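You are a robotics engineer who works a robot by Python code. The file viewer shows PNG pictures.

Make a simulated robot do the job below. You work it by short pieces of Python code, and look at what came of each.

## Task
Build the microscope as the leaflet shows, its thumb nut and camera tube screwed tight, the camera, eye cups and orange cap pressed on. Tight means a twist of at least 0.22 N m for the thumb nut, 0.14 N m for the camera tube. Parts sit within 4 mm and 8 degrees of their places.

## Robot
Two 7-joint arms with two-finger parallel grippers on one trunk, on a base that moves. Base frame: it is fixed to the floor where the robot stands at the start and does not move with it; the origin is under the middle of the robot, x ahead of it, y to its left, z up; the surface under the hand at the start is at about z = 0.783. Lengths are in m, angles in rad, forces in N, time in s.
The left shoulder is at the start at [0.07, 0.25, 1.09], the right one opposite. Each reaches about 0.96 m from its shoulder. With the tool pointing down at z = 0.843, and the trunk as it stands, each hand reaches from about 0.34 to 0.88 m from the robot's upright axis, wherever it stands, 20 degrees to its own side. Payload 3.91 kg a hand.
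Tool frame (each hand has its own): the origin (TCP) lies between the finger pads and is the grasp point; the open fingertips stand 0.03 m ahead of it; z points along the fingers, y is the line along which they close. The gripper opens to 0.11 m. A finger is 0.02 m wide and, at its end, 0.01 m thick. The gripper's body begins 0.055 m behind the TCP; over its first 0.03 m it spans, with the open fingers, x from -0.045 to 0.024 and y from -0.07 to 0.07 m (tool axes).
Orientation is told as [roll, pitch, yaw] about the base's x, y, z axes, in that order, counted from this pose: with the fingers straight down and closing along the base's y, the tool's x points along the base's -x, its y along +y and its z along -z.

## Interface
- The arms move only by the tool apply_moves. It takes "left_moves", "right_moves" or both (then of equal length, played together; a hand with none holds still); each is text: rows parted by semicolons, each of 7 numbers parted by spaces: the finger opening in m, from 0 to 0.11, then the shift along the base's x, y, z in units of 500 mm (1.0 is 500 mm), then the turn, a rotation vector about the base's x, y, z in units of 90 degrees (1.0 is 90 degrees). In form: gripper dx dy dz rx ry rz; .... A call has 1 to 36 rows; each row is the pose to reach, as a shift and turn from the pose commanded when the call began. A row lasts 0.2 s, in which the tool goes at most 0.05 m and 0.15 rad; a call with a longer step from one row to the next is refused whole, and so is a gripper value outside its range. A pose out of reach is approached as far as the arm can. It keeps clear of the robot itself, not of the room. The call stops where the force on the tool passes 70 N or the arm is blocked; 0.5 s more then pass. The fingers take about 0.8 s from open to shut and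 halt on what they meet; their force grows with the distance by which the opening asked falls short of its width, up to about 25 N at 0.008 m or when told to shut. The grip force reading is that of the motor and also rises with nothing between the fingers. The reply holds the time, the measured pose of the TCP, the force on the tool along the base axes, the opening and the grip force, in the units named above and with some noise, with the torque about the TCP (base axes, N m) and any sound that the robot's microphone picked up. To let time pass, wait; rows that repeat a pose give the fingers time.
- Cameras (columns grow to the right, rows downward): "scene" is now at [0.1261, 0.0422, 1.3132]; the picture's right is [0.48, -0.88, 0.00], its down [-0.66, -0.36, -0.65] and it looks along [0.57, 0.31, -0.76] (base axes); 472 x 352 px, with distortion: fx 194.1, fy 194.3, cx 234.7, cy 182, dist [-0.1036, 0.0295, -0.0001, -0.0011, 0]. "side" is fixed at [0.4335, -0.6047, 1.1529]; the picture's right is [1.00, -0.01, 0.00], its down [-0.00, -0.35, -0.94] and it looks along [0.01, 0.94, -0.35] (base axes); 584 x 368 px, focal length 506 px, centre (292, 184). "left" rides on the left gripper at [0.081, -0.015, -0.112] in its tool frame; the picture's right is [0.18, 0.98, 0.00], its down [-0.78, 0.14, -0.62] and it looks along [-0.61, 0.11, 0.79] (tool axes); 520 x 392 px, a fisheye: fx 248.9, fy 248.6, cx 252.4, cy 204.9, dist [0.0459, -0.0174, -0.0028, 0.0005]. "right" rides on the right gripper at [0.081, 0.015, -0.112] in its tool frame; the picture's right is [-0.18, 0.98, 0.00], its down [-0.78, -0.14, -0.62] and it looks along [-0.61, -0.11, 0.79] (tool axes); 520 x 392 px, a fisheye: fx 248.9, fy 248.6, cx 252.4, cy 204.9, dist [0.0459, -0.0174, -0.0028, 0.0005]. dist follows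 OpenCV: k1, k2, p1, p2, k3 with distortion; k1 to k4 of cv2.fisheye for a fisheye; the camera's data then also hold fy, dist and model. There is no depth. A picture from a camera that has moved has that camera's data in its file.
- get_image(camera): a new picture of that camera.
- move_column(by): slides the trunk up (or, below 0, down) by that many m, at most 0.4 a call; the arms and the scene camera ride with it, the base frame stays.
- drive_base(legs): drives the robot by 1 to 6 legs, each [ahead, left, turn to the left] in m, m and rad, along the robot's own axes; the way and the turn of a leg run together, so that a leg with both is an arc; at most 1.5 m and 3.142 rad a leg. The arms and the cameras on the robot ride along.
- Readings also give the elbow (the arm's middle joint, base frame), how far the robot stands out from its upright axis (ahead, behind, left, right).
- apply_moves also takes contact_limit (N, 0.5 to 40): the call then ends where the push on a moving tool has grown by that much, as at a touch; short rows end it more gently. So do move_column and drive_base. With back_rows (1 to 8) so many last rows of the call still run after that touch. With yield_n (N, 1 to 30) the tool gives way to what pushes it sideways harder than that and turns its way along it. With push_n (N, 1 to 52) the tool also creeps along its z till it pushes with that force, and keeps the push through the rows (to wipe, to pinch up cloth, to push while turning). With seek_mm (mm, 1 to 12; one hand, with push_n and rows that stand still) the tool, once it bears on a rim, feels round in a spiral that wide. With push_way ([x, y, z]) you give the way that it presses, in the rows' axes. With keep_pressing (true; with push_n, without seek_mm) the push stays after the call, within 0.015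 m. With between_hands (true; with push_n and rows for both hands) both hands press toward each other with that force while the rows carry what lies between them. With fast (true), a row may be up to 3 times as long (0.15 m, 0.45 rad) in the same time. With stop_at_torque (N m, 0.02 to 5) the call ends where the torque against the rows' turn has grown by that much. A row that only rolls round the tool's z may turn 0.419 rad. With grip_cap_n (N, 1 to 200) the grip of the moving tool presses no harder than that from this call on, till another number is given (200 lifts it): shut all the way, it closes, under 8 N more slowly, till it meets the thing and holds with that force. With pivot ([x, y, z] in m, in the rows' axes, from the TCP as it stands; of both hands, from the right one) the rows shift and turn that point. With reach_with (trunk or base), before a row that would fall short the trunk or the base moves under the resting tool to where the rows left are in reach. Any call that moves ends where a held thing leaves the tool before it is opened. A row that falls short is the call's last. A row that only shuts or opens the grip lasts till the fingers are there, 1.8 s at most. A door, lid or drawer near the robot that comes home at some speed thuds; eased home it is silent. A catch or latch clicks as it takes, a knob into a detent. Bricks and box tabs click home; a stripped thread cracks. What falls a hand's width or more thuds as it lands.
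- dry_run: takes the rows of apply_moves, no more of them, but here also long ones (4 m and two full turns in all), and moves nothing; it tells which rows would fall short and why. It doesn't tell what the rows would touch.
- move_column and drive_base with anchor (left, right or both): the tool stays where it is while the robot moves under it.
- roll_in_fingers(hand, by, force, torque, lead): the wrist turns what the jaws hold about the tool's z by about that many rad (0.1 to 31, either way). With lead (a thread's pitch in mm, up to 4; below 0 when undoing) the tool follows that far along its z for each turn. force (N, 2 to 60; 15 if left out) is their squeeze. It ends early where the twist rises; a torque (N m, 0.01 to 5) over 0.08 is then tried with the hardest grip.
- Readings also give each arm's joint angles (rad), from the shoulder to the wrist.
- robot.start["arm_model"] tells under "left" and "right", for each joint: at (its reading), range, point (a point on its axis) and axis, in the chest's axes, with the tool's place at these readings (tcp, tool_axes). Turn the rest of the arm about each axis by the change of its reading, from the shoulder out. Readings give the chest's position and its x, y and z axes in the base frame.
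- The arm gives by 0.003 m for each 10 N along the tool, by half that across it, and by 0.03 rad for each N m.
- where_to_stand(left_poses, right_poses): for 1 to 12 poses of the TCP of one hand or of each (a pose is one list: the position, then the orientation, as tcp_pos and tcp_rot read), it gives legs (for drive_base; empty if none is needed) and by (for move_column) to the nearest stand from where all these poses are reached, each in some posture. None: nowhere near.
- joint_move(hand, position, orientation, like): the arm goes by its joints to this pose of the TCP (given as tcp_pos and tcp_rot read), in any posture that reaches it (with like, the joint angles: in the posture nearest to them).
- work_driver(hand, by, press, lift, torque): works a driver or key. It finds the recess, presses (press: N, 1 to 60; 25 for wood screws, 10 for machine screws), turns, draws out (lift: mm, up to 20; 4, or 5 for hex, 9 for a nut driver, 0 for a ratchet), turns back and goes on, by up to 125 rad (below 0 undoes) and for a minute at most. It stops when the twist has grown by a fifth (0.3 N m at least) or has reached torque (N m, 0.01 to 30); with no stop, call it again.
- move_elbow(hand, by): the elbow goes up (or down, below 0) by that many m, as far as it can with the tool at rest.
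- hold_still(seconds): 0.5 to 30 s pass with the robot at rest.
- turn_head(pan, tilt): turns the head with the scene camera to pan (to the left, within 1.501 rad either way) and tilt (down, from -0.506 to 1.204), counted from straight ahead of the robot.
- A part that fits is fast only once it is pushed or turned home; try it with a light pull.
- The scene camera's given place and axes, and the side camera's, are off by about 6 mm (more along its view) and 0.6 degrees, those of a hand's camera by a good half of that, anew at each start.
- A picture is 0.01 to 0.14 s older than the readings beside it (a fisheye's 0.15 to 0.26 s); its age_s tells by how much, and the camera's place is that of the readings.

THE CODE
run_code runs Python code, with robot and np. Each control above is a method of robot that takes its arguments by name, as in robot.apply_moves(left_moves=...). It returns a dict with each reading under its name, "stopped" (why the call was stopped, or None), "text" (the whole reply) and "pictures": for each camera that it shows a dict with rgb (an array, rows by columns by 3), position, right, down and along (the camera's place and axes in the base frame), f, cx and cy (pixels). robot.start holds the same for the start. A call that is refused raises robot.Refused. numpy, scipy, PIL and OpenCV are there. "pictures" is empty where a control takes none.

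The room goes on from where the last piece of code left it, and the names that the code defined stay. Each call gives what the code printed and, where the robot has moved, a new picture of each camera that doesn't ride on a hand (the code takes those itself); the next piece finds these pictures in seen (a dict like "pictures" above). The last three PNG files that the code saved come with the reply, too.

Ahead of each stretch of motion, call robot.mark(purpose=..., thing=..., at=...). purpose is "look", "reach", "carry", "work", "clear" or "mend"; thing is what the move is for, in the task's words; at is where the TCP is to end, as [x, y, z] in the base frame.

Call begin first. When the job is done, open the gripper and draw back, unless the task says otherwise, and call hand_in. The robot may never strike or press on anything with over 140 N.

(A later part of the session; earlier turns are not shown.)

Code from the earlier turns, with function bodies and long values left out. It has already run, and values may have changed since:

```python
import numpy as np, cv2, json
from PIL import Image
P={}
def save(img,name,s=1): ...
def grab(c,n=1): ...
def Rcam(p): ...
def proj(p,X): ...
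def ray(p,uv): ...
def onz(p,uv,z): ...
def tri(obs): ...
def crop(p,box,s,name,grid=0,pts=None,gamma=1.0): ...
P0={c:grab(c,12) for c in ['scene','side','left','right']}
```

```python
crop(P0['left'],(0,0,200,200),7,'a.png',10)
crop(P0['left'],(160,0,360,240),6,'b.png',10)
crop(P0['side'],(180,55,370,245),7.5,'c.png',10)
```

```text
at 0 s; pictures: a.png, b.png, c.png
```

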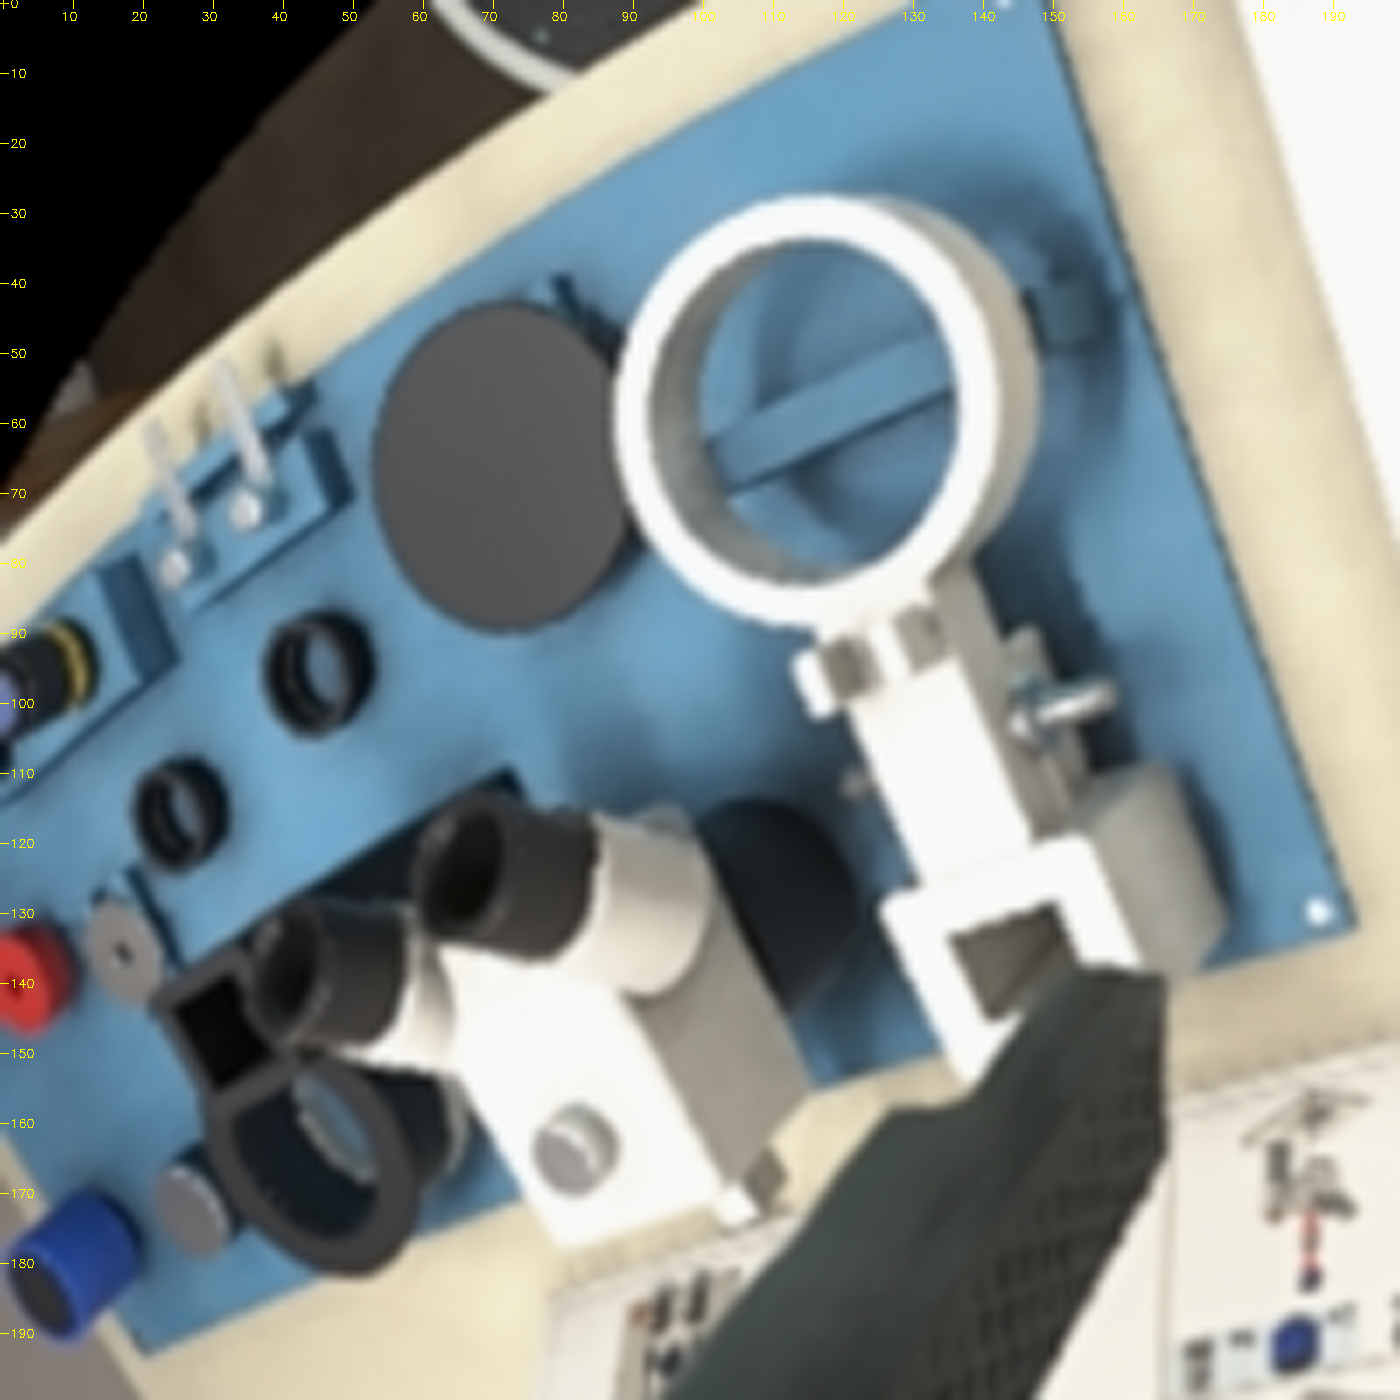

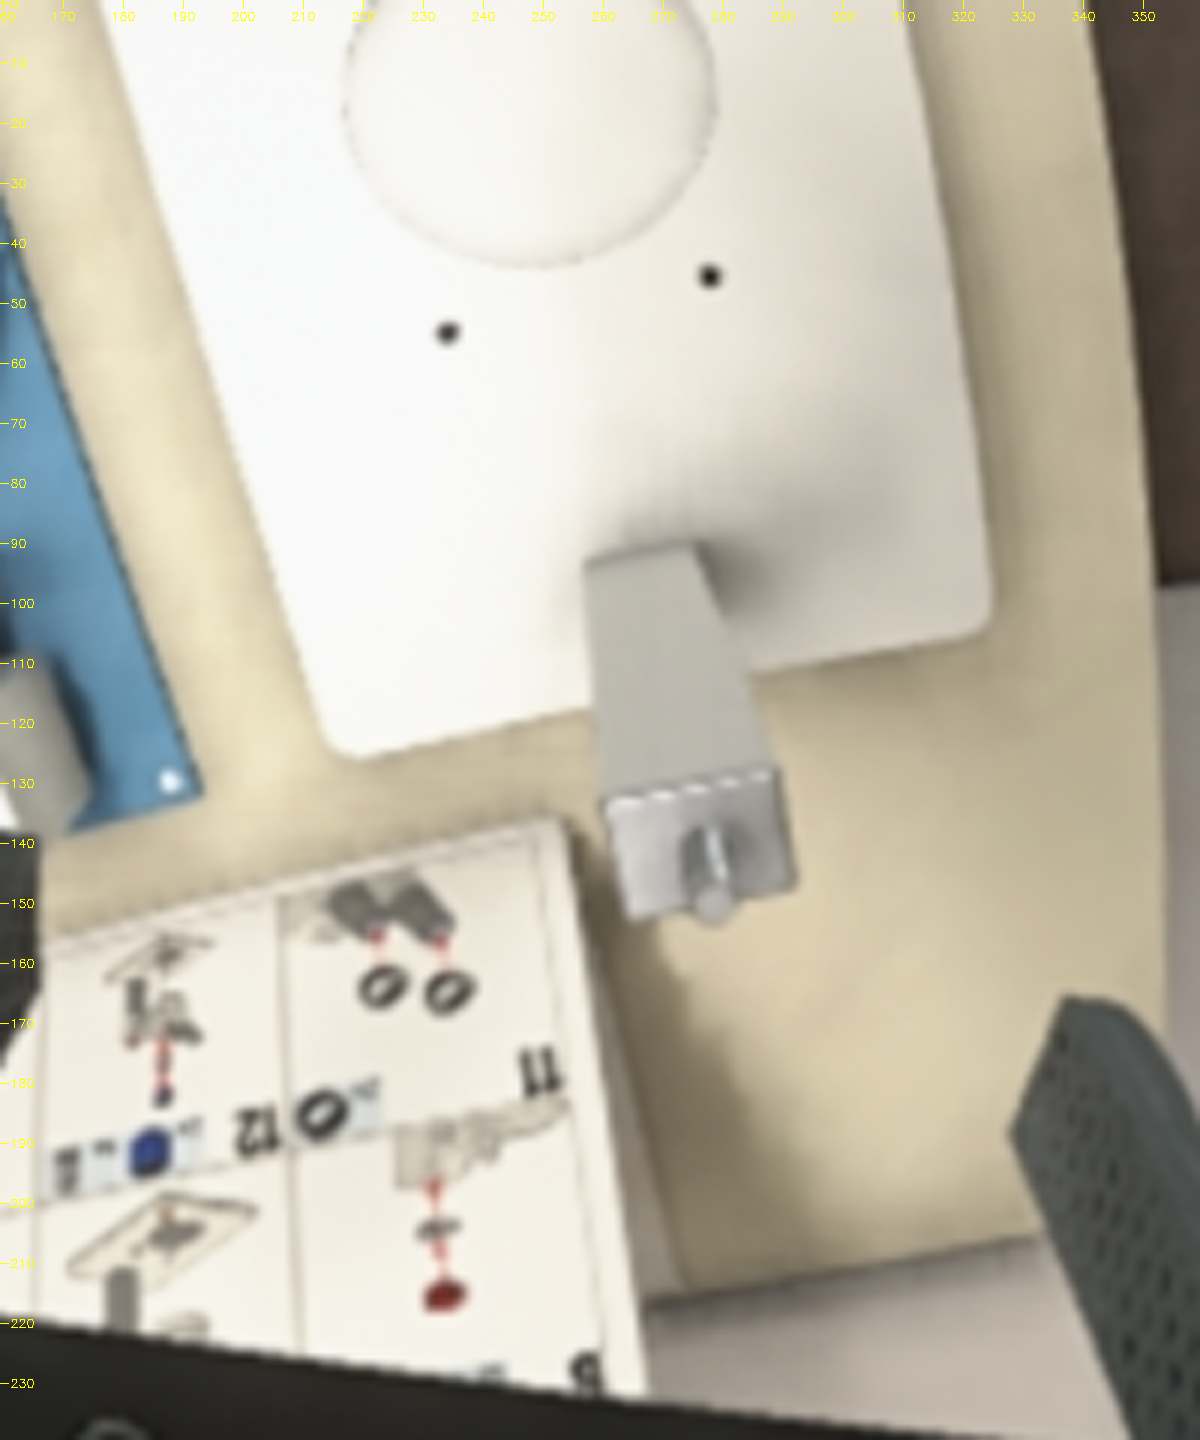

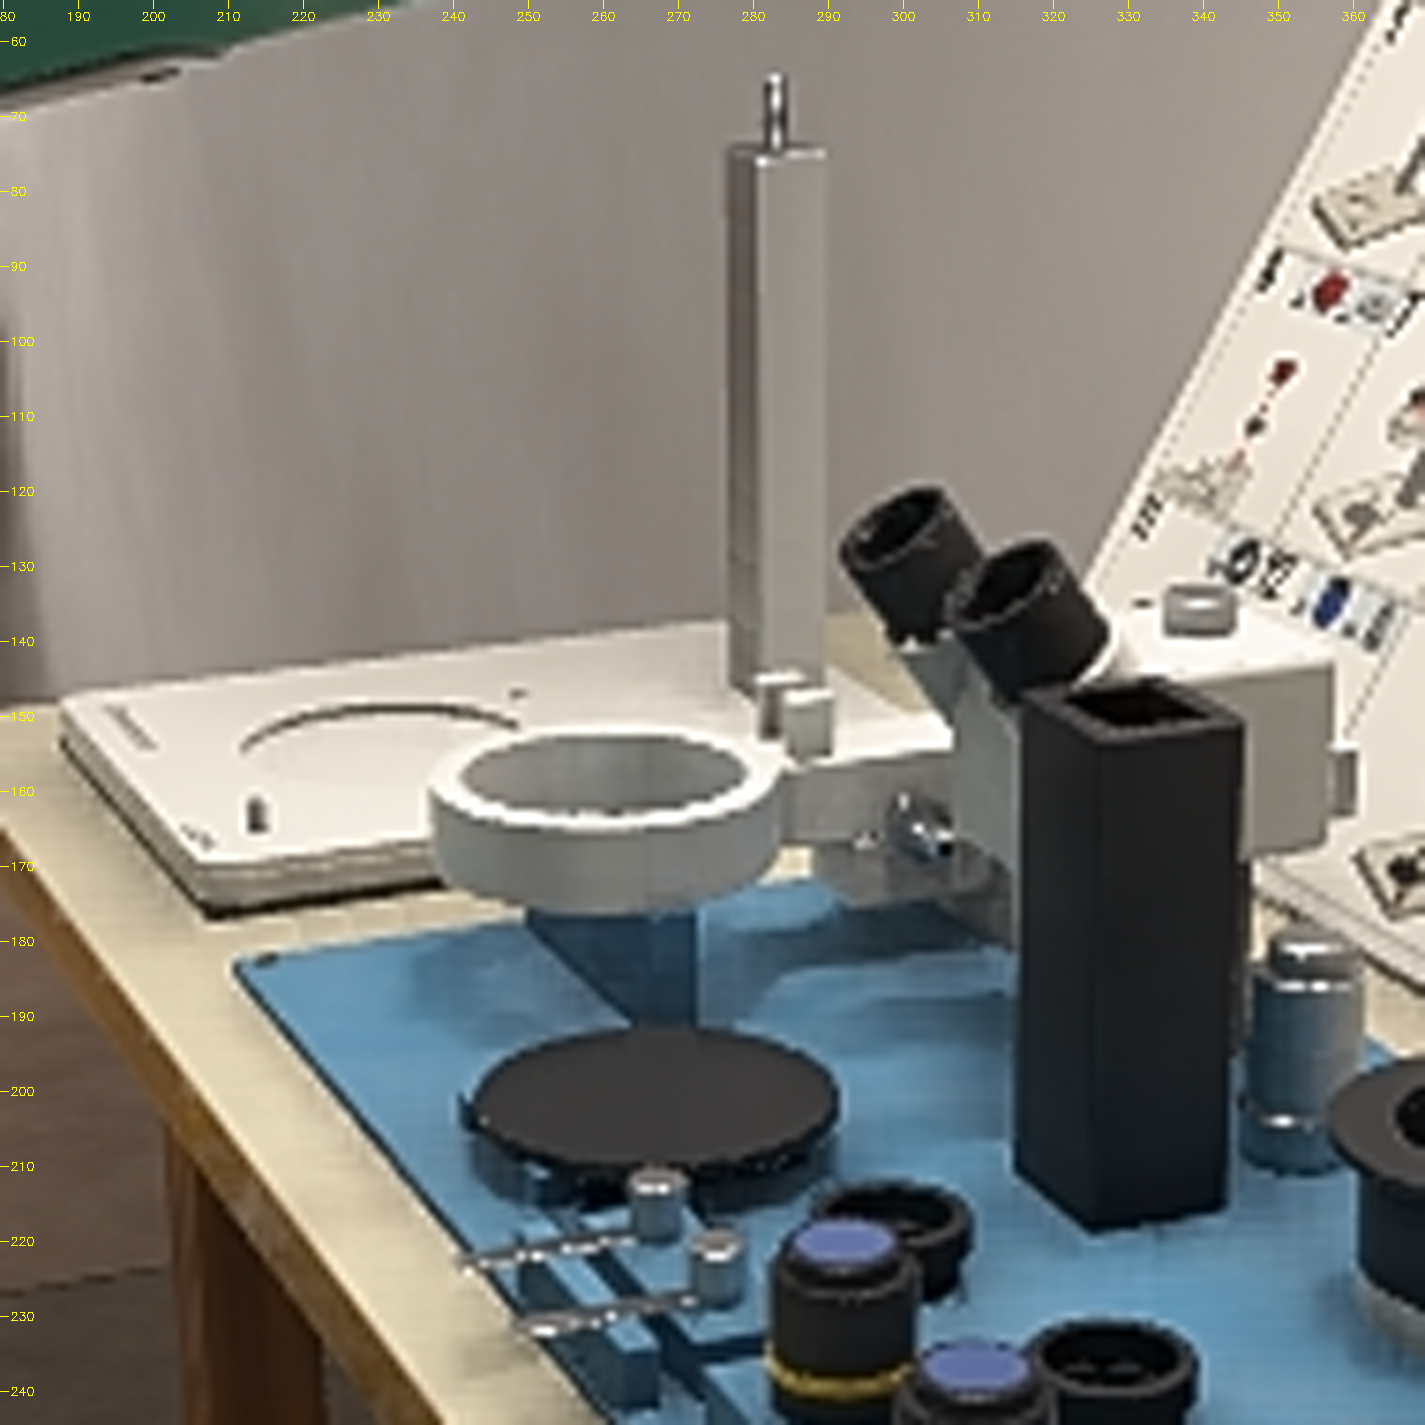

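```python
from scipy.spatial.transform import Rotation as Rot
from scipy.optimize import least_squares
np.set_printoptions(precision=4,suppress=True,linewidth=160)
def cp(box,s,X,Y): return (X/s+box[0]-.5, Y/s+box[1]-.5)
IM={'sc0':P0['scene'],'si0':P0['side'],'l0':P0['left'],'r0':P0['right']}
OBS=[]  # (pt, img, uv, sigma)
def ob(pt,img,uv,sg=0.4): OBS.append((pt,img,np.array(uv,float),sg))
sb=lambda X,Y:cp((160,50),4,X,Y); sc_=lambda X,Y:cp((180,55),7.5,X,Y)
ca=lambda X,Y:cp((80,110),10,X,Y); cb=lambda X,Y:cp((200,140),9,X,Y)
rc=lambda X,Y:cp((110,0),3.6,X,Y); la=lambda X,Y:cp((0,0),7,X,Y); lb=lambda X,Y:cp((160,0),6,X,Y)
D={
'mFR':dict(si0=sb(735,1128),sc0=cb(1266,842),r0=rc(128,251)),
'mBR':dict(si0=sb(1372,945),r0=rc(408,593)),
'mFL':dict(si0=sc_(264,960),sc0=ca(866,1075),l0=la(1004,2)),
'cap':dict(si0=sb(718,964),sc0=cb(1096,735),r0=rc(238,221)),
'nut':dict(si0=sb(860,859),sc0=cb(994,547),r0=rc(370,302),l0=la(14,984)),
'washer':dict(si0=sb(814,805),sc0=cb(833,517),r0=rc(485,261),l0=la(124,953)),
'knobA':dict(si0=sb(921,955),sc0=cb(1150,595),r0=rc(265,346)),
'knobB':dict(si0=sb(1066,778),sc0=cb(895,330),r0=rc(532,444),l0=la(190,1208)),
'cam':dict(si0=sb(1211,809),sc0=cb(1118,308),r0=rc(393,538),l0=la(45,1292)),
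'epR':dict(si0=sc_(976,1363),sc0=cb(899,661),r0=rc(350,111)),
'epL':dict(si0=sc_(845,1241),sc0=cb(715,647),r0=rc(473,31)),
'port':dict(si0=sc_(1200,597),sc0=cb(187,84),r0=rc(1136,229),l0=la(568,1160)),
'stud':dict(si0=sc_(776,75),sc0=ca(482,88),l0=lb(714,905)),
'holeL':dict(si0=sc_(518,693),sc0=ca(512,681),l0=lb(710,276)),
'holeR':dict(sc0=ca(679,695),l0=lb(447,333)),
'clipL':dict(si0=sc_(658,1180),sc0=cb(392,665),l0=la(244,513)),
'clipR':dict(si0=sc_(718,1242),sc0=cb(498,677),l0=la(173,570)),
'plate':dict(si0=sc_(657,1095),sc0=cb(180,598)),
'ring':dict(si0=sc_(605,775),sc0=ca(1050,775),l0=la(805,412)),
'tube':dict(si0=sc_(1310,938),r0=rc(903,250)),
'light':dict(si0=sb(900,618),sc0=cb(641,282),r0=rc(720,339)),
'sleeve':dict(si0=sc_(1131,709),sc0=cb(397,212),r0=rc(912,156)),
'pin':dict(si0=sc_(256,801),sc0=ca(633,958)),
}
for k,v in D.items():
    for i,uv in v.items(): ob(k,i,uv)
CORR={c:np.zeros(6) for c in ['scene','side','left','right']}
def fix(p,c=None,extra=None):
    c=CORR[p['name']] if c is None else c
    R=Rcam(p); U,_,Vt=np.linalg.svd(R); R=U@Vt
    q=dict(p); q['position']=np.array(p['position'])+R.T@c[:3]
    R2=Rot.from_rotvec(c[3:]).as_matrix().T@R
    if extra is not None:
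        q['position']=q['position']+extra[:3]; R2=R2@Rot.from_rotvec(extra[3:]).as_matrix().T
    q['right'],q['down'],q['along']=R2
    return q
PT={}
def BA(verbose=True):
    names=sorted({o[0] for o in OBS if sum(1 for q in OBS if q[0]==o[0])>1})
    cams=list(CORR)
    X0=[tri([(fix(IM[o[1]]),o[2]) for o in OBS if o[0]==n])[0] for n in names]
    x0=np.concatenate([np.concatenate([CORR[c] for c in cams]),np.ravel(X0)])
    sig={'scene':[.004,.004,.006,.007,.007,.007],'side':[.004,.004,.006,.007,.007,.007],'left':[.002,.002,.003,.004,.004,.004],'right':[.002,.002,.003,.004,.004,.004]}
    byim={}
    for o in OBS:
        if o[0] in names: byim.setdefault(o[1],[]).append(o)
    def res(x,det=False):
        C={c:x[6*i:6*i+6] for i,c in enumerate(cams)}; X=x[24:].reshape(-1,3); r=[]; dd=[]
        for im,os_ in byim.items():
            p=fix(IM[im],C[IM[im]['name']])
            e=proj(p,[X[names.index(o[0])] for o in os_])-np.array([o[2] for o in os_])
            r.append((e/np.array([o[3] for o in os_])[:,None]).ravel()); dd+= [(o[0],im,ee) for o,ee in zip(os_,e)]
        if det: return dd
        for c in cams: r.append(C[c]/sig[c])
        return np.concatenate(r)
    s=least_squares(res,x0,x_scale=0.001,loss='soft_l1')
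    for i,c in enumerate(cams): CORR[c]=s.x[6*i:6*i+6]
    for n,X in zip(names,s.x[24:].reshape(-1,3)): PT[n]=X
    if verbose:
        print(CORR)
        dd=res(s.x,True)
        for n in names: print(n,PT[n],[(d[1],np.round(d[2],1).tolist()) for d in dd if d[0]==n])
BA()
```

```text
{'scene': array([ 0.002 ,  0.0009, -0.0087, -0.0012, -0.0057, -0.0054]), 'side': array([-0.0007, -0.0011, -0.003 , -0.0071,  0.0069,  0.0012]), 'left': array([-0.0003,  0.0018,  0.001 , -0.0024, -0.0006,  0.0017]), 'right': array([ 0.0007, -0.0024,  0.0006,  0.0012,  0.0031, -0.0029])}
cam [ 0.6698 -0.0133  0.8328] [('si0', [0.2, -0.0]), ('sc0', [-0.2, 0.5]), ('r0', [0.1, -0.2]), ('l0', [-0.5, 0.1])]
cap [ 0.502  -0.0547  0.8008] [('si0', [0.1, 0.0]), ('sc0', [0.1, -0.0]), ('r0', [0.0, -0.1])]
clipL [0.4043 0.166  0.8132] [('si0', [0.0, -0.1]), ('sc0', [0.1, 0.1]), ('l0', [0.1, 0.0])]
clipR [0.4181 0.1327 0.8132] [('si0', [-0.0, -0.1]), ('sc0', [0.2, -0.1]), ('l0', [0.1, -0.1])]
epL [0.4444 0.0716 0.8415] [('si0', [0.0, -0.0]), ('sc0', [-0.1, 0.1]), ('r0', [-0.1, 0.0])]
epR [0.4673 0.0163 0.8424] [('si0', [-0.1, -0.0]), ('sc0', [0.2, 0.2]), ('r0', [0.1, 0.1])]
holeL [0.3439 0.6055 0.7958] [('si0', [-0.2, -0.1]), ('sc0', [0.0, 0.2]), ('l0', [-0.0, 0.2])]
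holeR [0.3704 0.5426 0.7976] [('sc0', [0.0, -0.0]), ('l0', [0.0, -0.0])]
knobA [ 0.5657 -0.0575  0.8053] [('si0', [-0.0, 0.0]), ('sc0', [-0.1, -0.1]), ('r0', [-0.1, 0.0])]
knobB [0.6435 0.0621 0.8053] [('si0', [-0.1, -0.0]), ('sc0', [0.0, 0.4]), ('r0', [0.0, 0.1]), ('l0', [0.0, 0.2])]
light [0.597  0.1573 0.8296] [('si0', [-0.5, 0.1]), ('sc0', [0.1, -0.2]), ('r0', [0.0, 0.3])]
mBR [ 0.7259 -0.0241  0.7867] [('si0', [0.0, -0.0]), ('r0', [-0.0, -0.0])]
mFL [0.289  0.3822 0.7843] [('si0', [0.5, 0.2]), ('sc0', [-0.1, -0.3]), ('l0', [-0.1, -0.6])]
mFR [ 0.5004 -0.1196  0.7869] [('si0', [-0.2, 0.1]), ('sc0', [0.1, -0.5]), ('r0', [0.0, 0.1])]
nut [ 0.556  -0.001   0.8079] [('si0', [0.1, -0.1]), ('sc0', [-0.1, 0.1]), ('r0', [-0.2, 0.0]), ('l0', [0.2, -0.2])]
pin [0.2763 0.4648 0.8043] [('si0', [0.0, -0.0]), ('sc0', [-0.0, 0.1])]
plate [0.4012 0.2494 0.7987] [('si0', [-0.1, 0.1]), ('sc0', [0.0, -0.2])]
port [0.5394 0.3261 0.9033] [('si0', [0.4, -0.1]), ('sc0', [-0.1, -0.5]), ('r0', [-0.1, -0.2]), ('l0', [0.0, -0.2])]
ring [0.384  0.368  0.8425] [('si0', [-0.3, 0.2]), ('sc0', [-0.1, -0.3]), ('l0', [-0.0, 0.1])]
sleeve [0.5123 0.2235 0.9046] [('si0', [0.1, -0.1]), ('sc0', [0.2, 0.4]), ('r0', [0.1, -0.0])]
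stud [0.4313 0.6066 0.9967] [('si0', [0.0, 0.1]), ('sc0', [-0.4, 0.1]), ('l0', [-0.1, 0.1])]
tube [0.5589 0.2437 0.8411] [('si0', [0.1, -0.0]), ('r0', [0.0, -0.1])]
washer [0.5488 0.0558 0.798 ] [('si0', [-0.1, 0.0]), ('sc0', [-0.0, 0.0]), ('r0', [-0.0, 0.0]), ('l0', [0.0, 0.2])]
at 0 s; pictures: none, as the robot has not moved
```

```python
TH=np.radians(22.9)
RT=Rot.from_euler('z',TH).as_matrix()
def W(t): return np.array(t,float)@RT.T     # table frame -> base
def T(w): return np.array(w,float)@RT       # base -> table frame
for k,v in PT.items(): print(k,T(v))
sa=lambda X,Y:cp((310,30),6,X,Y); cc=lambda X,Y:cp((150,70),10,X,Y)
F={k:fix(v) for k,v in IM.items()}
TL=tri([(F['si0'],sa(367,78)),(F['sc0'],cc(97,80))]); TR=tri([(F['si0'],sa(1172,193)),(F['sc0'],cc(1220,110))])
BR=tri([(F['si0'],sa(668,1125)),(F['sc0'],cc(1145,920)),(F['r0'],rc(806,450))]); BL=tri([(F['sc0'],cc(140,862)),(F['l0'],lb(560,818))])
for x in (TL,TR,BR,BL): print(T(x[0]),x[1])
def warp(p,o,ex,ey,w,h,res):
    xs=(np.arange(int(w/res))+.5)*res; ys=(np.arange(int(h/res))+.5)*res
    X=o+xs[None,:,None]*ex+ys[:,None,None]*ey
    uv=proj(p,X.reshape(-1,3)).reshape(len(ys),len(xs),2).astype(np.float32)
    return cv2.remap(p['rgb'],uv[...,0],uv[...,1],cv2.INTER_CUBIC)
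LO=TL[0]; LX=TR[0]-TL[0]; LW=np.linalg.norm(LX); LX/=LW; LY=(BL[0]+BR[0]-TL[0]-TR[0])/2; LH=np.linalg.norm(LY); LY/=LH
print(LW,LH,T(LX),T(LY))
Image.fromarray(warp(F['si0'],LO,LX,LY,LW,LH,0.0003)).save('a.png')
Image.fromarray(warp(F['r0'],LO,LX,LY,LW,LH,0.0003)).save('b.png')
```

```text
cam [ 0.6118 -0.2728  0.8328]
cap [ 0.4412 -0.2457  0.8008]
clipL [ 0.437  -0.0044  0.8132]
clipR [ 0.4368 -0.0404  0.8132]
epL [ 0.4372 -0.107   0.8415]
epR [ 0.4368 -0.1669  0.8424]
holeL [0.5524 0.4239 0.7958]
holeR [0.5524 0.3557 0.7976]
knobA [ 0.4988 -0.2731  0.8053]
knobB [ 0.6169 -0.1932  0.8053]
light [ 0.6112 -0.0874  0.8296]
mBR [ 0.6593 -0.3047  0.7867]
mFL [0.4149 0.2396 0.7843]
mFR [ 0.4145 -0.3049  0.7869]
nut [ 0.5118 -0.2173  0.8079]
pin [0.4354 0.3206 0.8043]
plate [0.4666 0.0736 0.7987]
port [0.6238 0.0905 0.9033]
ring [0.4969 0.1896 0.8425]
sleeve [0.5589 0.0065 0.9046]
stud [0.6333 0.391  0.9967]
tube [0.6097 0.007  0.8411]
washer [ 0.5272 -0.1622  0.798 ]
[0.8483 0.3532 1.0432] [array([ 0.1, -0.2]), array([-0. ,  0.2])]
[ 0.8529 -0.0664  1.0449] [array([-0.1,  0.1]), array([ 0. , -0.1])]
[ 0.7051 -0.0688  0.782 ] [array([ 0.1, -0.3]), array([0.2, 0.3]), array([0.6, 0.1])]
[0.6999 0.3519 0.7805] [array([ 0., -0.]), array([ 0., -0.])]
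0.4195863971507956 0.3016590609590061 [ 0.011  -0.9999  0.0042] [-0.491  -0.0062 -0.8712]
at 0 s; pictures: a.png, b.png
```

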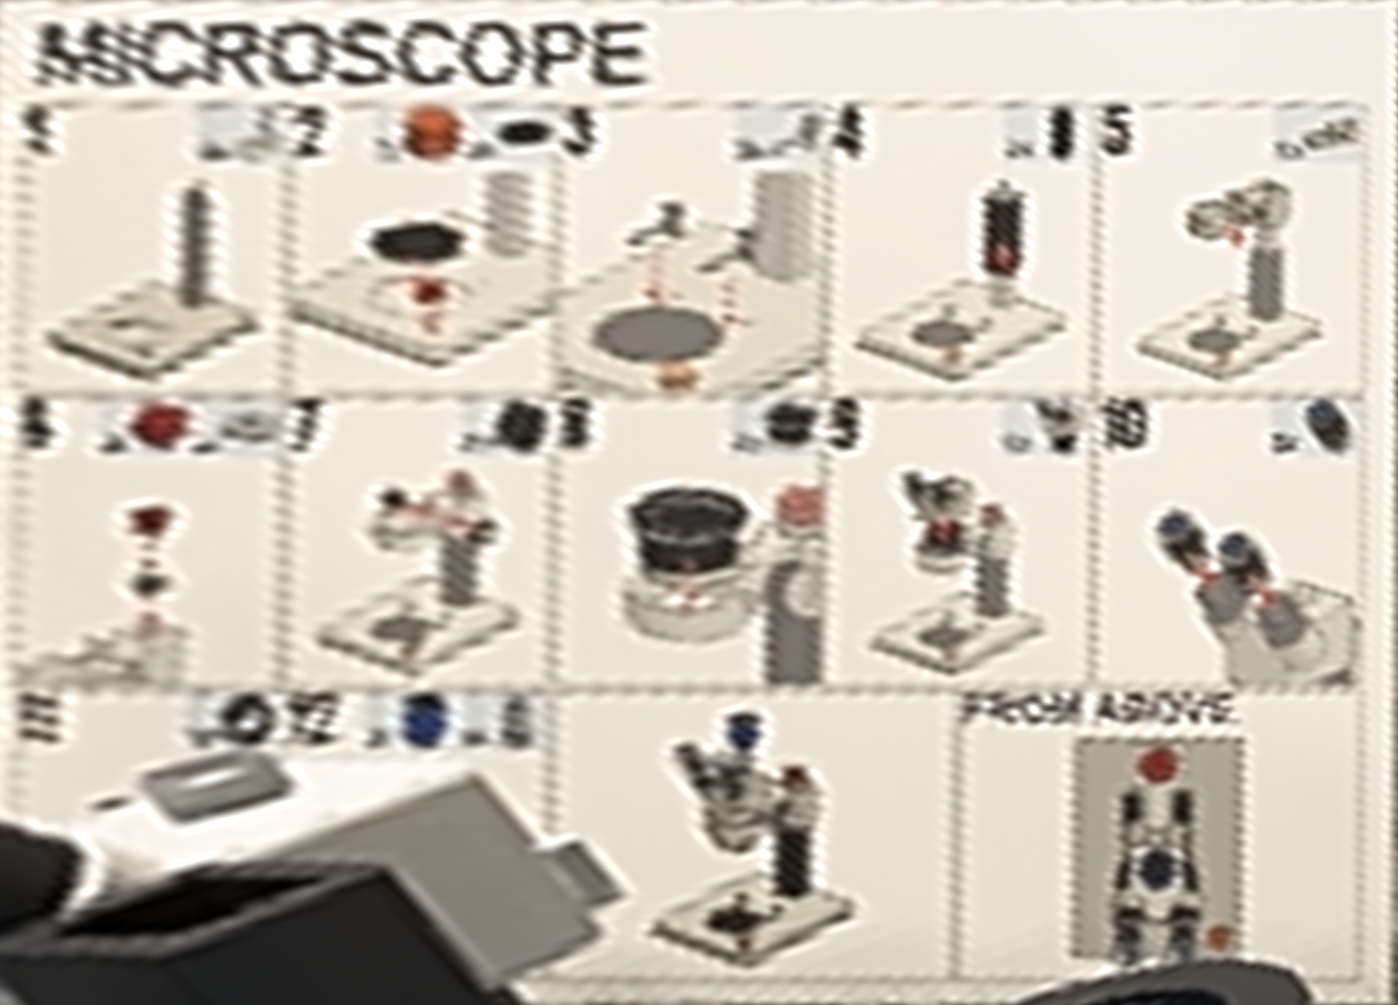

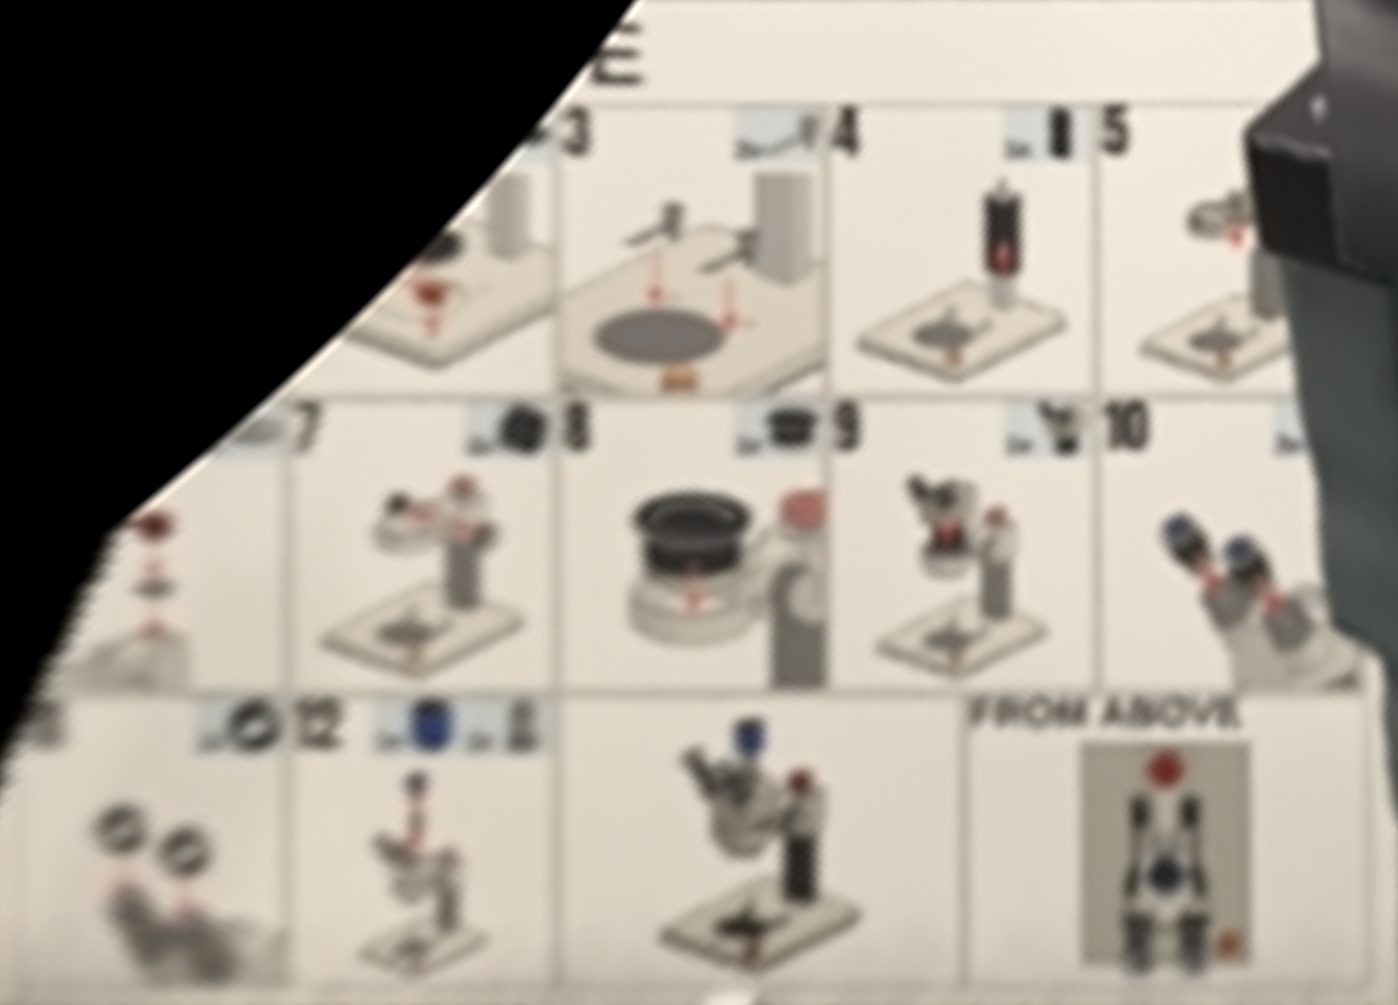

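```python
def ortho(p,z,u0,u1,v0,v1,res=0.0005,name=None,grid=0.02):
    im=warp(p,W([u1,v1,z]),W([0,-1,0]),W([-1,0,0]),v1-v0,u1-u0,res).copy()
    if grid:
        for v in np.arange(np.ceil(v0/grid)*grid,v1,grid):
            X=int((v1-v)/res); cv2.line(im,(X,0),(X,8),(255,0,255),1); cv2.putText(im,'%d'%round(v*1000),(X-14,20),0,0.38,(255,0,255),1)
        for u in np.arange(np.ceil(u0/grid)*grid,u1,grid):
            Y=int((u1-u)/res); cv2.line(im,(0,Y),(8,Y),(255,0,255),1); cv2.putText(im,'%d'%round(u*1000),(10,Y+4),0,0.38,(255,0,255),1)
    if name: Image.fromarray(im).save(name)
    return im
ortho(F['sc0'],0.796,0.36,0.72,-0.34,0.52,0.0006,'a.png',0.04)
ortho(F['r0'],0.80,0.40,0.70,-0.33,0.2,0.0004,'b.png')
ortho(F['l0'],0.843,0.40,0.70,0.0,0.30,0.0003,'c.png')
AM=robot.start['arm_model']
def fk(hand,q,chest):
    m=AM[hand]; R=np.eye(3); t=np.zeros(3); pts=[]; axs=[]
    for i in range(7):
        p=np.array(m['point'][i]); a=np.array(m['axis'][i]); a=a/np.linalg.norm(a)
        pts.append(R@p+t+chest); axs.append(R@a)
        Ri=Rot.from_rotvec(a*(q[i]-m['at'][i])).as_matrix()
        t=t+R@(p-Ri@p); R=R@Ri
    return R@np.array(m['tcp'])+t+chest, R@np.array(m['tool_axes']).T, np.array(pts), np.array(axs)
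R0=np.diag([-1.,1,-1])
def rpy2R(r): return Rot.from_euler('xyz',r).as_matrix()@R0
def R2rpy(R): return Rot.from_matrix(R@R0.T).as_euler('xyz')
print(fk('left',robot.start['left_joint angles'],np.array(robot.start['chest position'])))
```

```text
(array([0.4141, 0.5785, 1.0987]), array([[-1.    ,  0.0001,  0.0052],
       [ 0.0001,  1.    ,  0.0042],
       [-0.0052,  0.0042, -1.    ]]), array([[0.0698, 0.1748, 1.0913],
       [0.0698, 0.2504, 1.0915],
       [0.0685, 0.37  , 1.1017],
       [0.0836, 0.6484, 1.1344],
       [0.1915, 0.6389, 1.1862],
       [0.4131, 0.5777, 1.2887],
       [0.4134, 0.578 , 1.2337]]), array([[ 0.    , -1.    , -0.0022],
       [ 0.9925, -0.0003,  0.122 ],
       [ 0.0102, -0.9963, -0.0857],
       [ 0.4366,  0.0816, -0.8959],
       [-0.8805,  0.2432, -0.4069],
       [-0.2639, -0.9645, -0.0054],
       [-0.0052, -0.0042,  1.    ]]))
at 0 s; pictures: a.png, b.png, c.png
```

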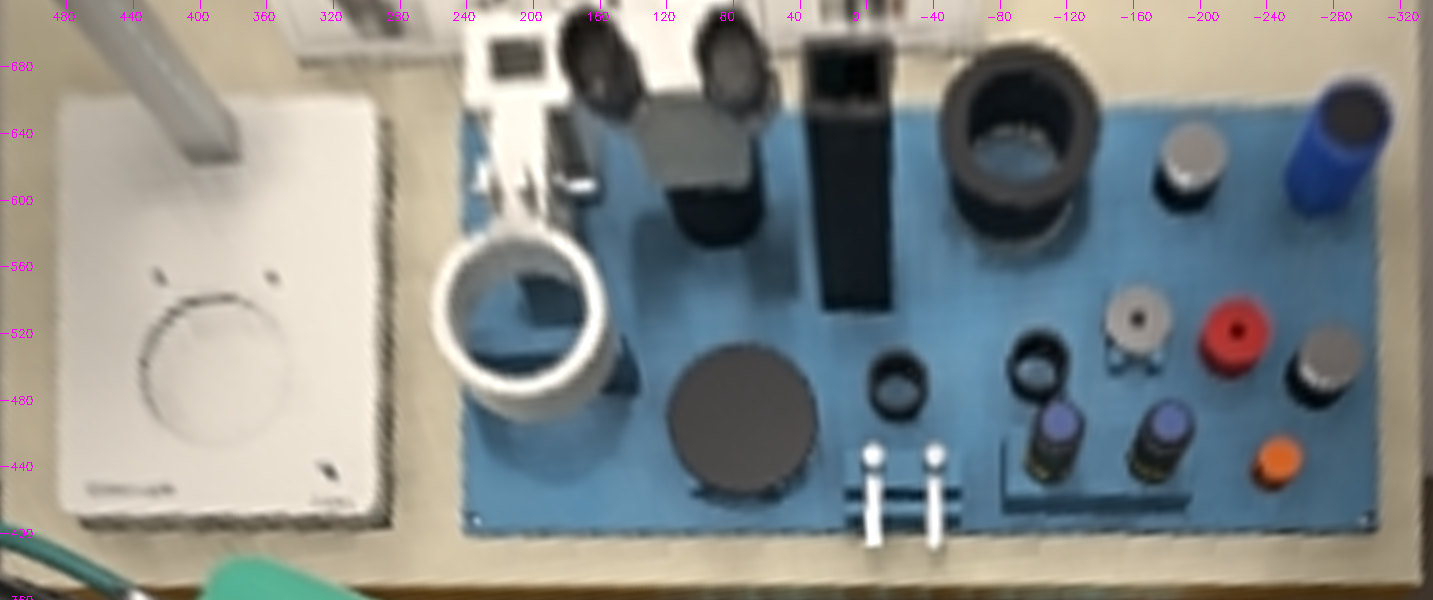

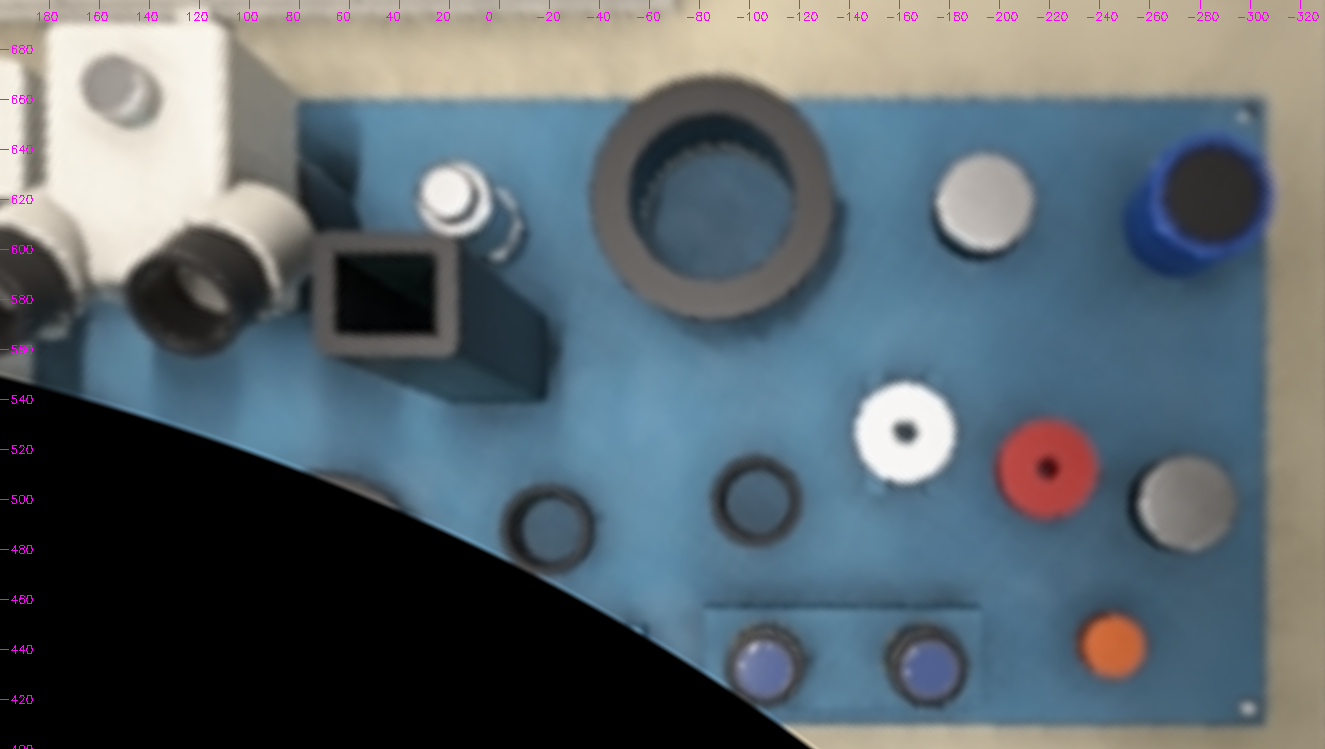

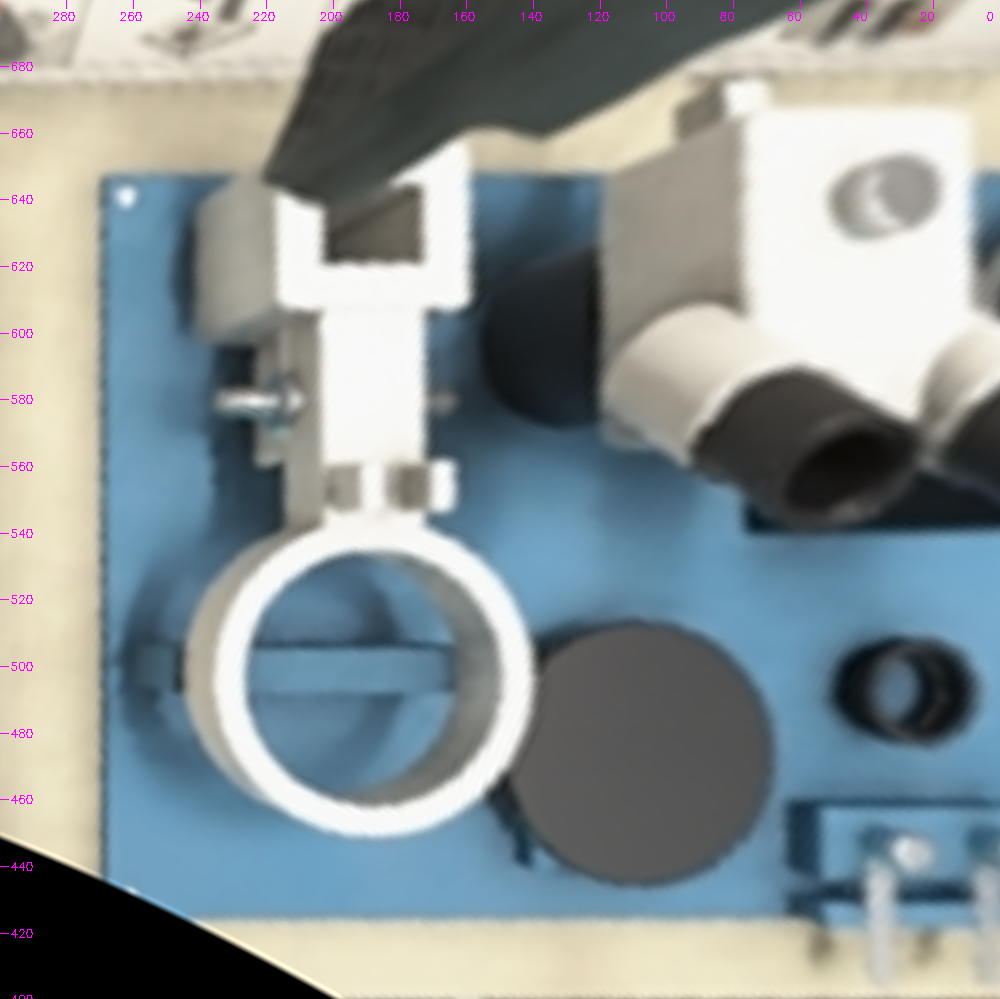

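```python
def RO(yaw=0,tilt=0,pre=None):
    """tool rotation in base frame; yaw (deg) from table frame; tilt>0: fingers lean away from camera side; pre: extra rotvec (deg) in table frame"""
    R=Rot.from_euler('z',yaw,degrees=True).as_matrix()@Rot.from_euler('y',-tilt,degrees=True).as_matrix()@R0
    if pre is not None: R=Rot.from_rotvec(pre,degrees=True).as_matrix()@R
    return RT@R
def ik(hand,p,R,chest,q0,it=60):
    lim=np.array(AM[hand]['range']); q=np.array(q0,float)
    for i in range(it):
        t,Rc,pts,axs=fk(hand,q,chest)
        e=np.concatenate([p-t,0.3*Rot.from_matrix(R@Rc.T).as_rotvec()])
        if np.linalg.norm(e)<1e-4: return q,True
        J=np.vstack([np.cross(axs,t-pts).T,0.3*axs.T])
        dq=J.T@np.linalg.solve(J@J.T+1e-4*np.eye(6),e)
        q2=q+dq; bad=(q2<lim[:,0])|(q2>lim[:,1])
        if bad.any():
            J[:,bad]=0; dq=J.T@np.linalg.solve(J@J.T+1e-4*np.eye(6),e)
        q=np.clip(q+dq*min(1,0.5/np.abs(dq).max()),lim[:,0],lim[:,1])
    return q,False
rng=np.random.default_rng(0)
def best(hand,p,R,chest,n=14):
    lim=np.array(AM[hand]['range']); b=(-1,None)
    for i in range(n):
        q0=np.array([rng.uniform(-.3,1.6),rng.uniform(0.1,1.8),rng.uniform(-1.2,1.0),rng.uniform(1,2.2),rng.uniform(.3,2.5),rng.uniform(-1.8,-.5),rng.uniform(-2,2)])
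        q,ok=ik(hand,p,R,chest,q0,30)
        if ok:
            m=np.minimum(q-lim[:,0],lim[:,1]-q).min()
            if m>b[0]: b=(m,q)
    return b
poses={
'cap':([.441,-.246,.82],RO()),'capP':([.435,.32,.83],RO()),'camPick':([.612,-.273,.84],RO()),
'sleeve':([.559,.006,.91],RO(90,30)),'sleeve2':([.559,.006,.91],RO(-90,-30)),'sleeveP':([.633,.391,1.05],RO(90,30)),'sleeveP2':([.633,.391,1.05],RO(-90,-30)),
'nutP':([.633,.391,1.02],RO()),'camP':([.525,.391,1.16],RO()),'ep':([.44,.42,1.10],RO(0,35)),'ep2':([.44,.36,1.10],RO(0,35)),
'knobR':([.58,.34,.97],RO(90,45)),'knobRpick':([.617,-.193,.82],RO(90,-45)),'knobR90':([.58,.34,.97],RO(90,90)),
'knobL':([.58,.44,.97],RO(-90,45)),'knobL90':([.58,.44,.97],RO(-90,90)),'knobLpick':([.499,-.273,.82],RO(-90,-45)),'knobLpick0':([.499,-.273,.82],RO(0,-45)),
'knobR_h':([.58,.35,.96],RO(0,0,[90,0,0])),'knobL_h':([.58,.43,.96],RO(0,0,[-90,0,0])),
}
for k,(p,R) in poses.items():
    out=[]
    for h in (0,0.15,0.28):
        m,q=best('left',W(p),R,np.array([.0034,.0028,1.0904+h]))
        out.append('%5.2f %s'%(m,'' if q is None else np.round(q,1)))
    print(k.ljust(10),' | '.join(out))
```

```text
code8:18: RuntimeWarning: divide by zero encountered in scalar divide
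  q=np.clip(q+dq*min(1,0.5/np.abs(dq).max()),lim[:,0],lim[:,1])
cap         0.60 [ 1.5  0.2 -1.7  1.7  1.5 -1.4  1.9] |  0.58 [ 1.2  0.2 -1.7  1.6  1.2 -1.4  1.8] |  0.52 [ 0.8  0.1 -1.5  1.3  0.9 -1.4  1.6]
capP        0.08 [-0.9  1.1  0.8  2.4  1.3 -1.7  0.9] |  0.27 [-0.7  0.8  0.4  2.2  0.8 -1.6  0.6] |  0.54 [-0.6  0.6  0.2  2.   0.6 -1.4  0.5]
camPick     0.55 [ 1.6  0.1 -1.8  1.2  1.7 -1.4  1.4] |  0.50 [ 1.3  0.1 -1.7  1.   1.4 -1.3  1.4] |  0.36 [ 1.  -0.  -1.5  0.7  1.2 -1.2  1.2]
sleeve      0.01 [ 2.3  0.3 -2.6  1.9  2.1 -1.3  3. ] | -1.00  |  0.05 [ 0.3 -0.3  0.   1.6 -0.8 -2.   1.8]
sleeve2     0.36 [ 2.   0.5 -2.2  1.9  1.9 -1.6 -0. ] |  0.41 [ 1.7  0.5 -2.2  1.8  1.6 -1.5  0.1] |  0.36 [ 1.4  0.4 -2.2  1.6  1.5 -1.4  0.1]
sleeveP     0.37 [-0.1  2.1  0.   1.9  1.7 -1.6  2.3] |  0.41 [-0.4  1.9  0.2  1.9  1.4 -1.6  2.4] |  0.33 [ 0.8  1.4 -1.1  1.8  1.  -1.7  2.4]
sleeveP2    0.38 [-0.1  2.2 -0.   1.9  1.7 -1.6 -0.9] |  0.48 [-0.4  2.1 -0.   1.9  1.5 -1.4 -0.7] |  0.46 [ 1.7  1.4 -2.1  1.8  1.1 -1.5 -0.7]
nutP        0.57 [ 0.2  2.  -0.2  1.8  2.  -1.4  0.5] |  0.70 [ 0.1  1.8 -0.4  1.8  1.7 -1.2  0.6] |  0.79 [ 0.1  1.5 -0.5  1.7  1.5 -1.2  0.6]
camP        0.25 [ 0.5  2.3 -0.4  1.9  2.3 -1.6  0.4] |  0.43 [ 0.7  2.  -0.7  2.1  1.9 -1.5  0.6] |  0.38 [ 0.4  2.  -0.8  2.1  1.8 -1.   0.6]
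ep          0.12 [ 1.5  2.4 -0.9  2.4  1.8 -1.4  0.5] | -1.00  |  0.06 [-0.9  0.4  1.   2.5  0.9 -1.3  0.2]
ep2         0.02 [ 1.8  2.1 -1.   2.5  1.7 -1.7  0.8] | -1.00  | -1.00 
knobR       0.34 [-0.4  2.2  0.1  2.1  1.6 -1.7  2.7] |  0.14 [ 0.4 -0.1  0.6  2.  -1.1 -1.9  0.8] |  0.28 [ 0.2 -0.1  0.6  1.8 -1.  -1.7  1.1]
knobRpick   0.44 [ 0.6  0.2 -0.4  1.7  0.9 -1.5  2.6] |  0.60 [ 0.4  0.2 -0.4  1.5  0.9 -1.2  2.3] |  0.83 [ 0.7  0.4 -1.3  1.1 -1.6  0.5 -0.9]
knobR90     0.34 [ 0.3  0.1  0.3  2.  -1.7 -1.7  0.8] |  0.29 [ 0.2 -0.1  0.4  1.8 -1.7 -1.5  1.2] |  0.37 [ 0.1 -0.   0.3  1.5 -1.6 -1.6  1.5]
knobL       0.33 [ 1.1  1.9 -1.2  1.6  2.5 -1.4 -1.6] |  0.41 [ 1.5  1.8 -1.9  1.6  2.5 -1.2 -1.8] |  0.62 [-0.5  1.7 -0.4  1.4 -0.1  1.   0.8]
knobL90     0.24 [ 2.7  2.1 -2.3  1.4  2.6 -1.7 -1.4] |  0.32 [ 0.6  1.6 -1.5  1.2  0.3  1.7  0.8] |  0.24 [-0.1  1.2 -0.5  0.8 -0.1  1.8  0.9]
knobLpick   0.09 [ 1.6 -0.3 -2.2  0.9  2.  -1.9 -0.1] |  0.03 [ 1.2 -0.4 -1.9  0.5  1.4 -1.9 -0.2] | -1.00 
knobLpick0  0.47 [ 1.5  0.1 -1.8  1.1  2.4 -1.5  1.2] |  0.41 [ 1.1  0.  -1.6  0.8  2.  -1.6  1.1] | -1.00 
knobR_h     0.33 [ 0.3 -0.1  0.4  2.   1.4  1.5  2.4] |  0.33 [ 0.1  0.   0.3  1.8 -1.6 -1.7 -0.4] |  0.32 [ 0.1  0.   0.3  1.5 -1.6 -1.7 -0. ]
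knobL_h     0.24 [-0.3  0.9  0.8  1.4  2.5 -1.8  0.3] |  0.25 [-0.4  1.   0.5  1.2  2.6 -1.7 -0.2] |  0.20 [-0.2  1.  -0.   0.8  2.7 -1.8 -0.5]
at 0 s; pictures: none, as the robot has not moved
```

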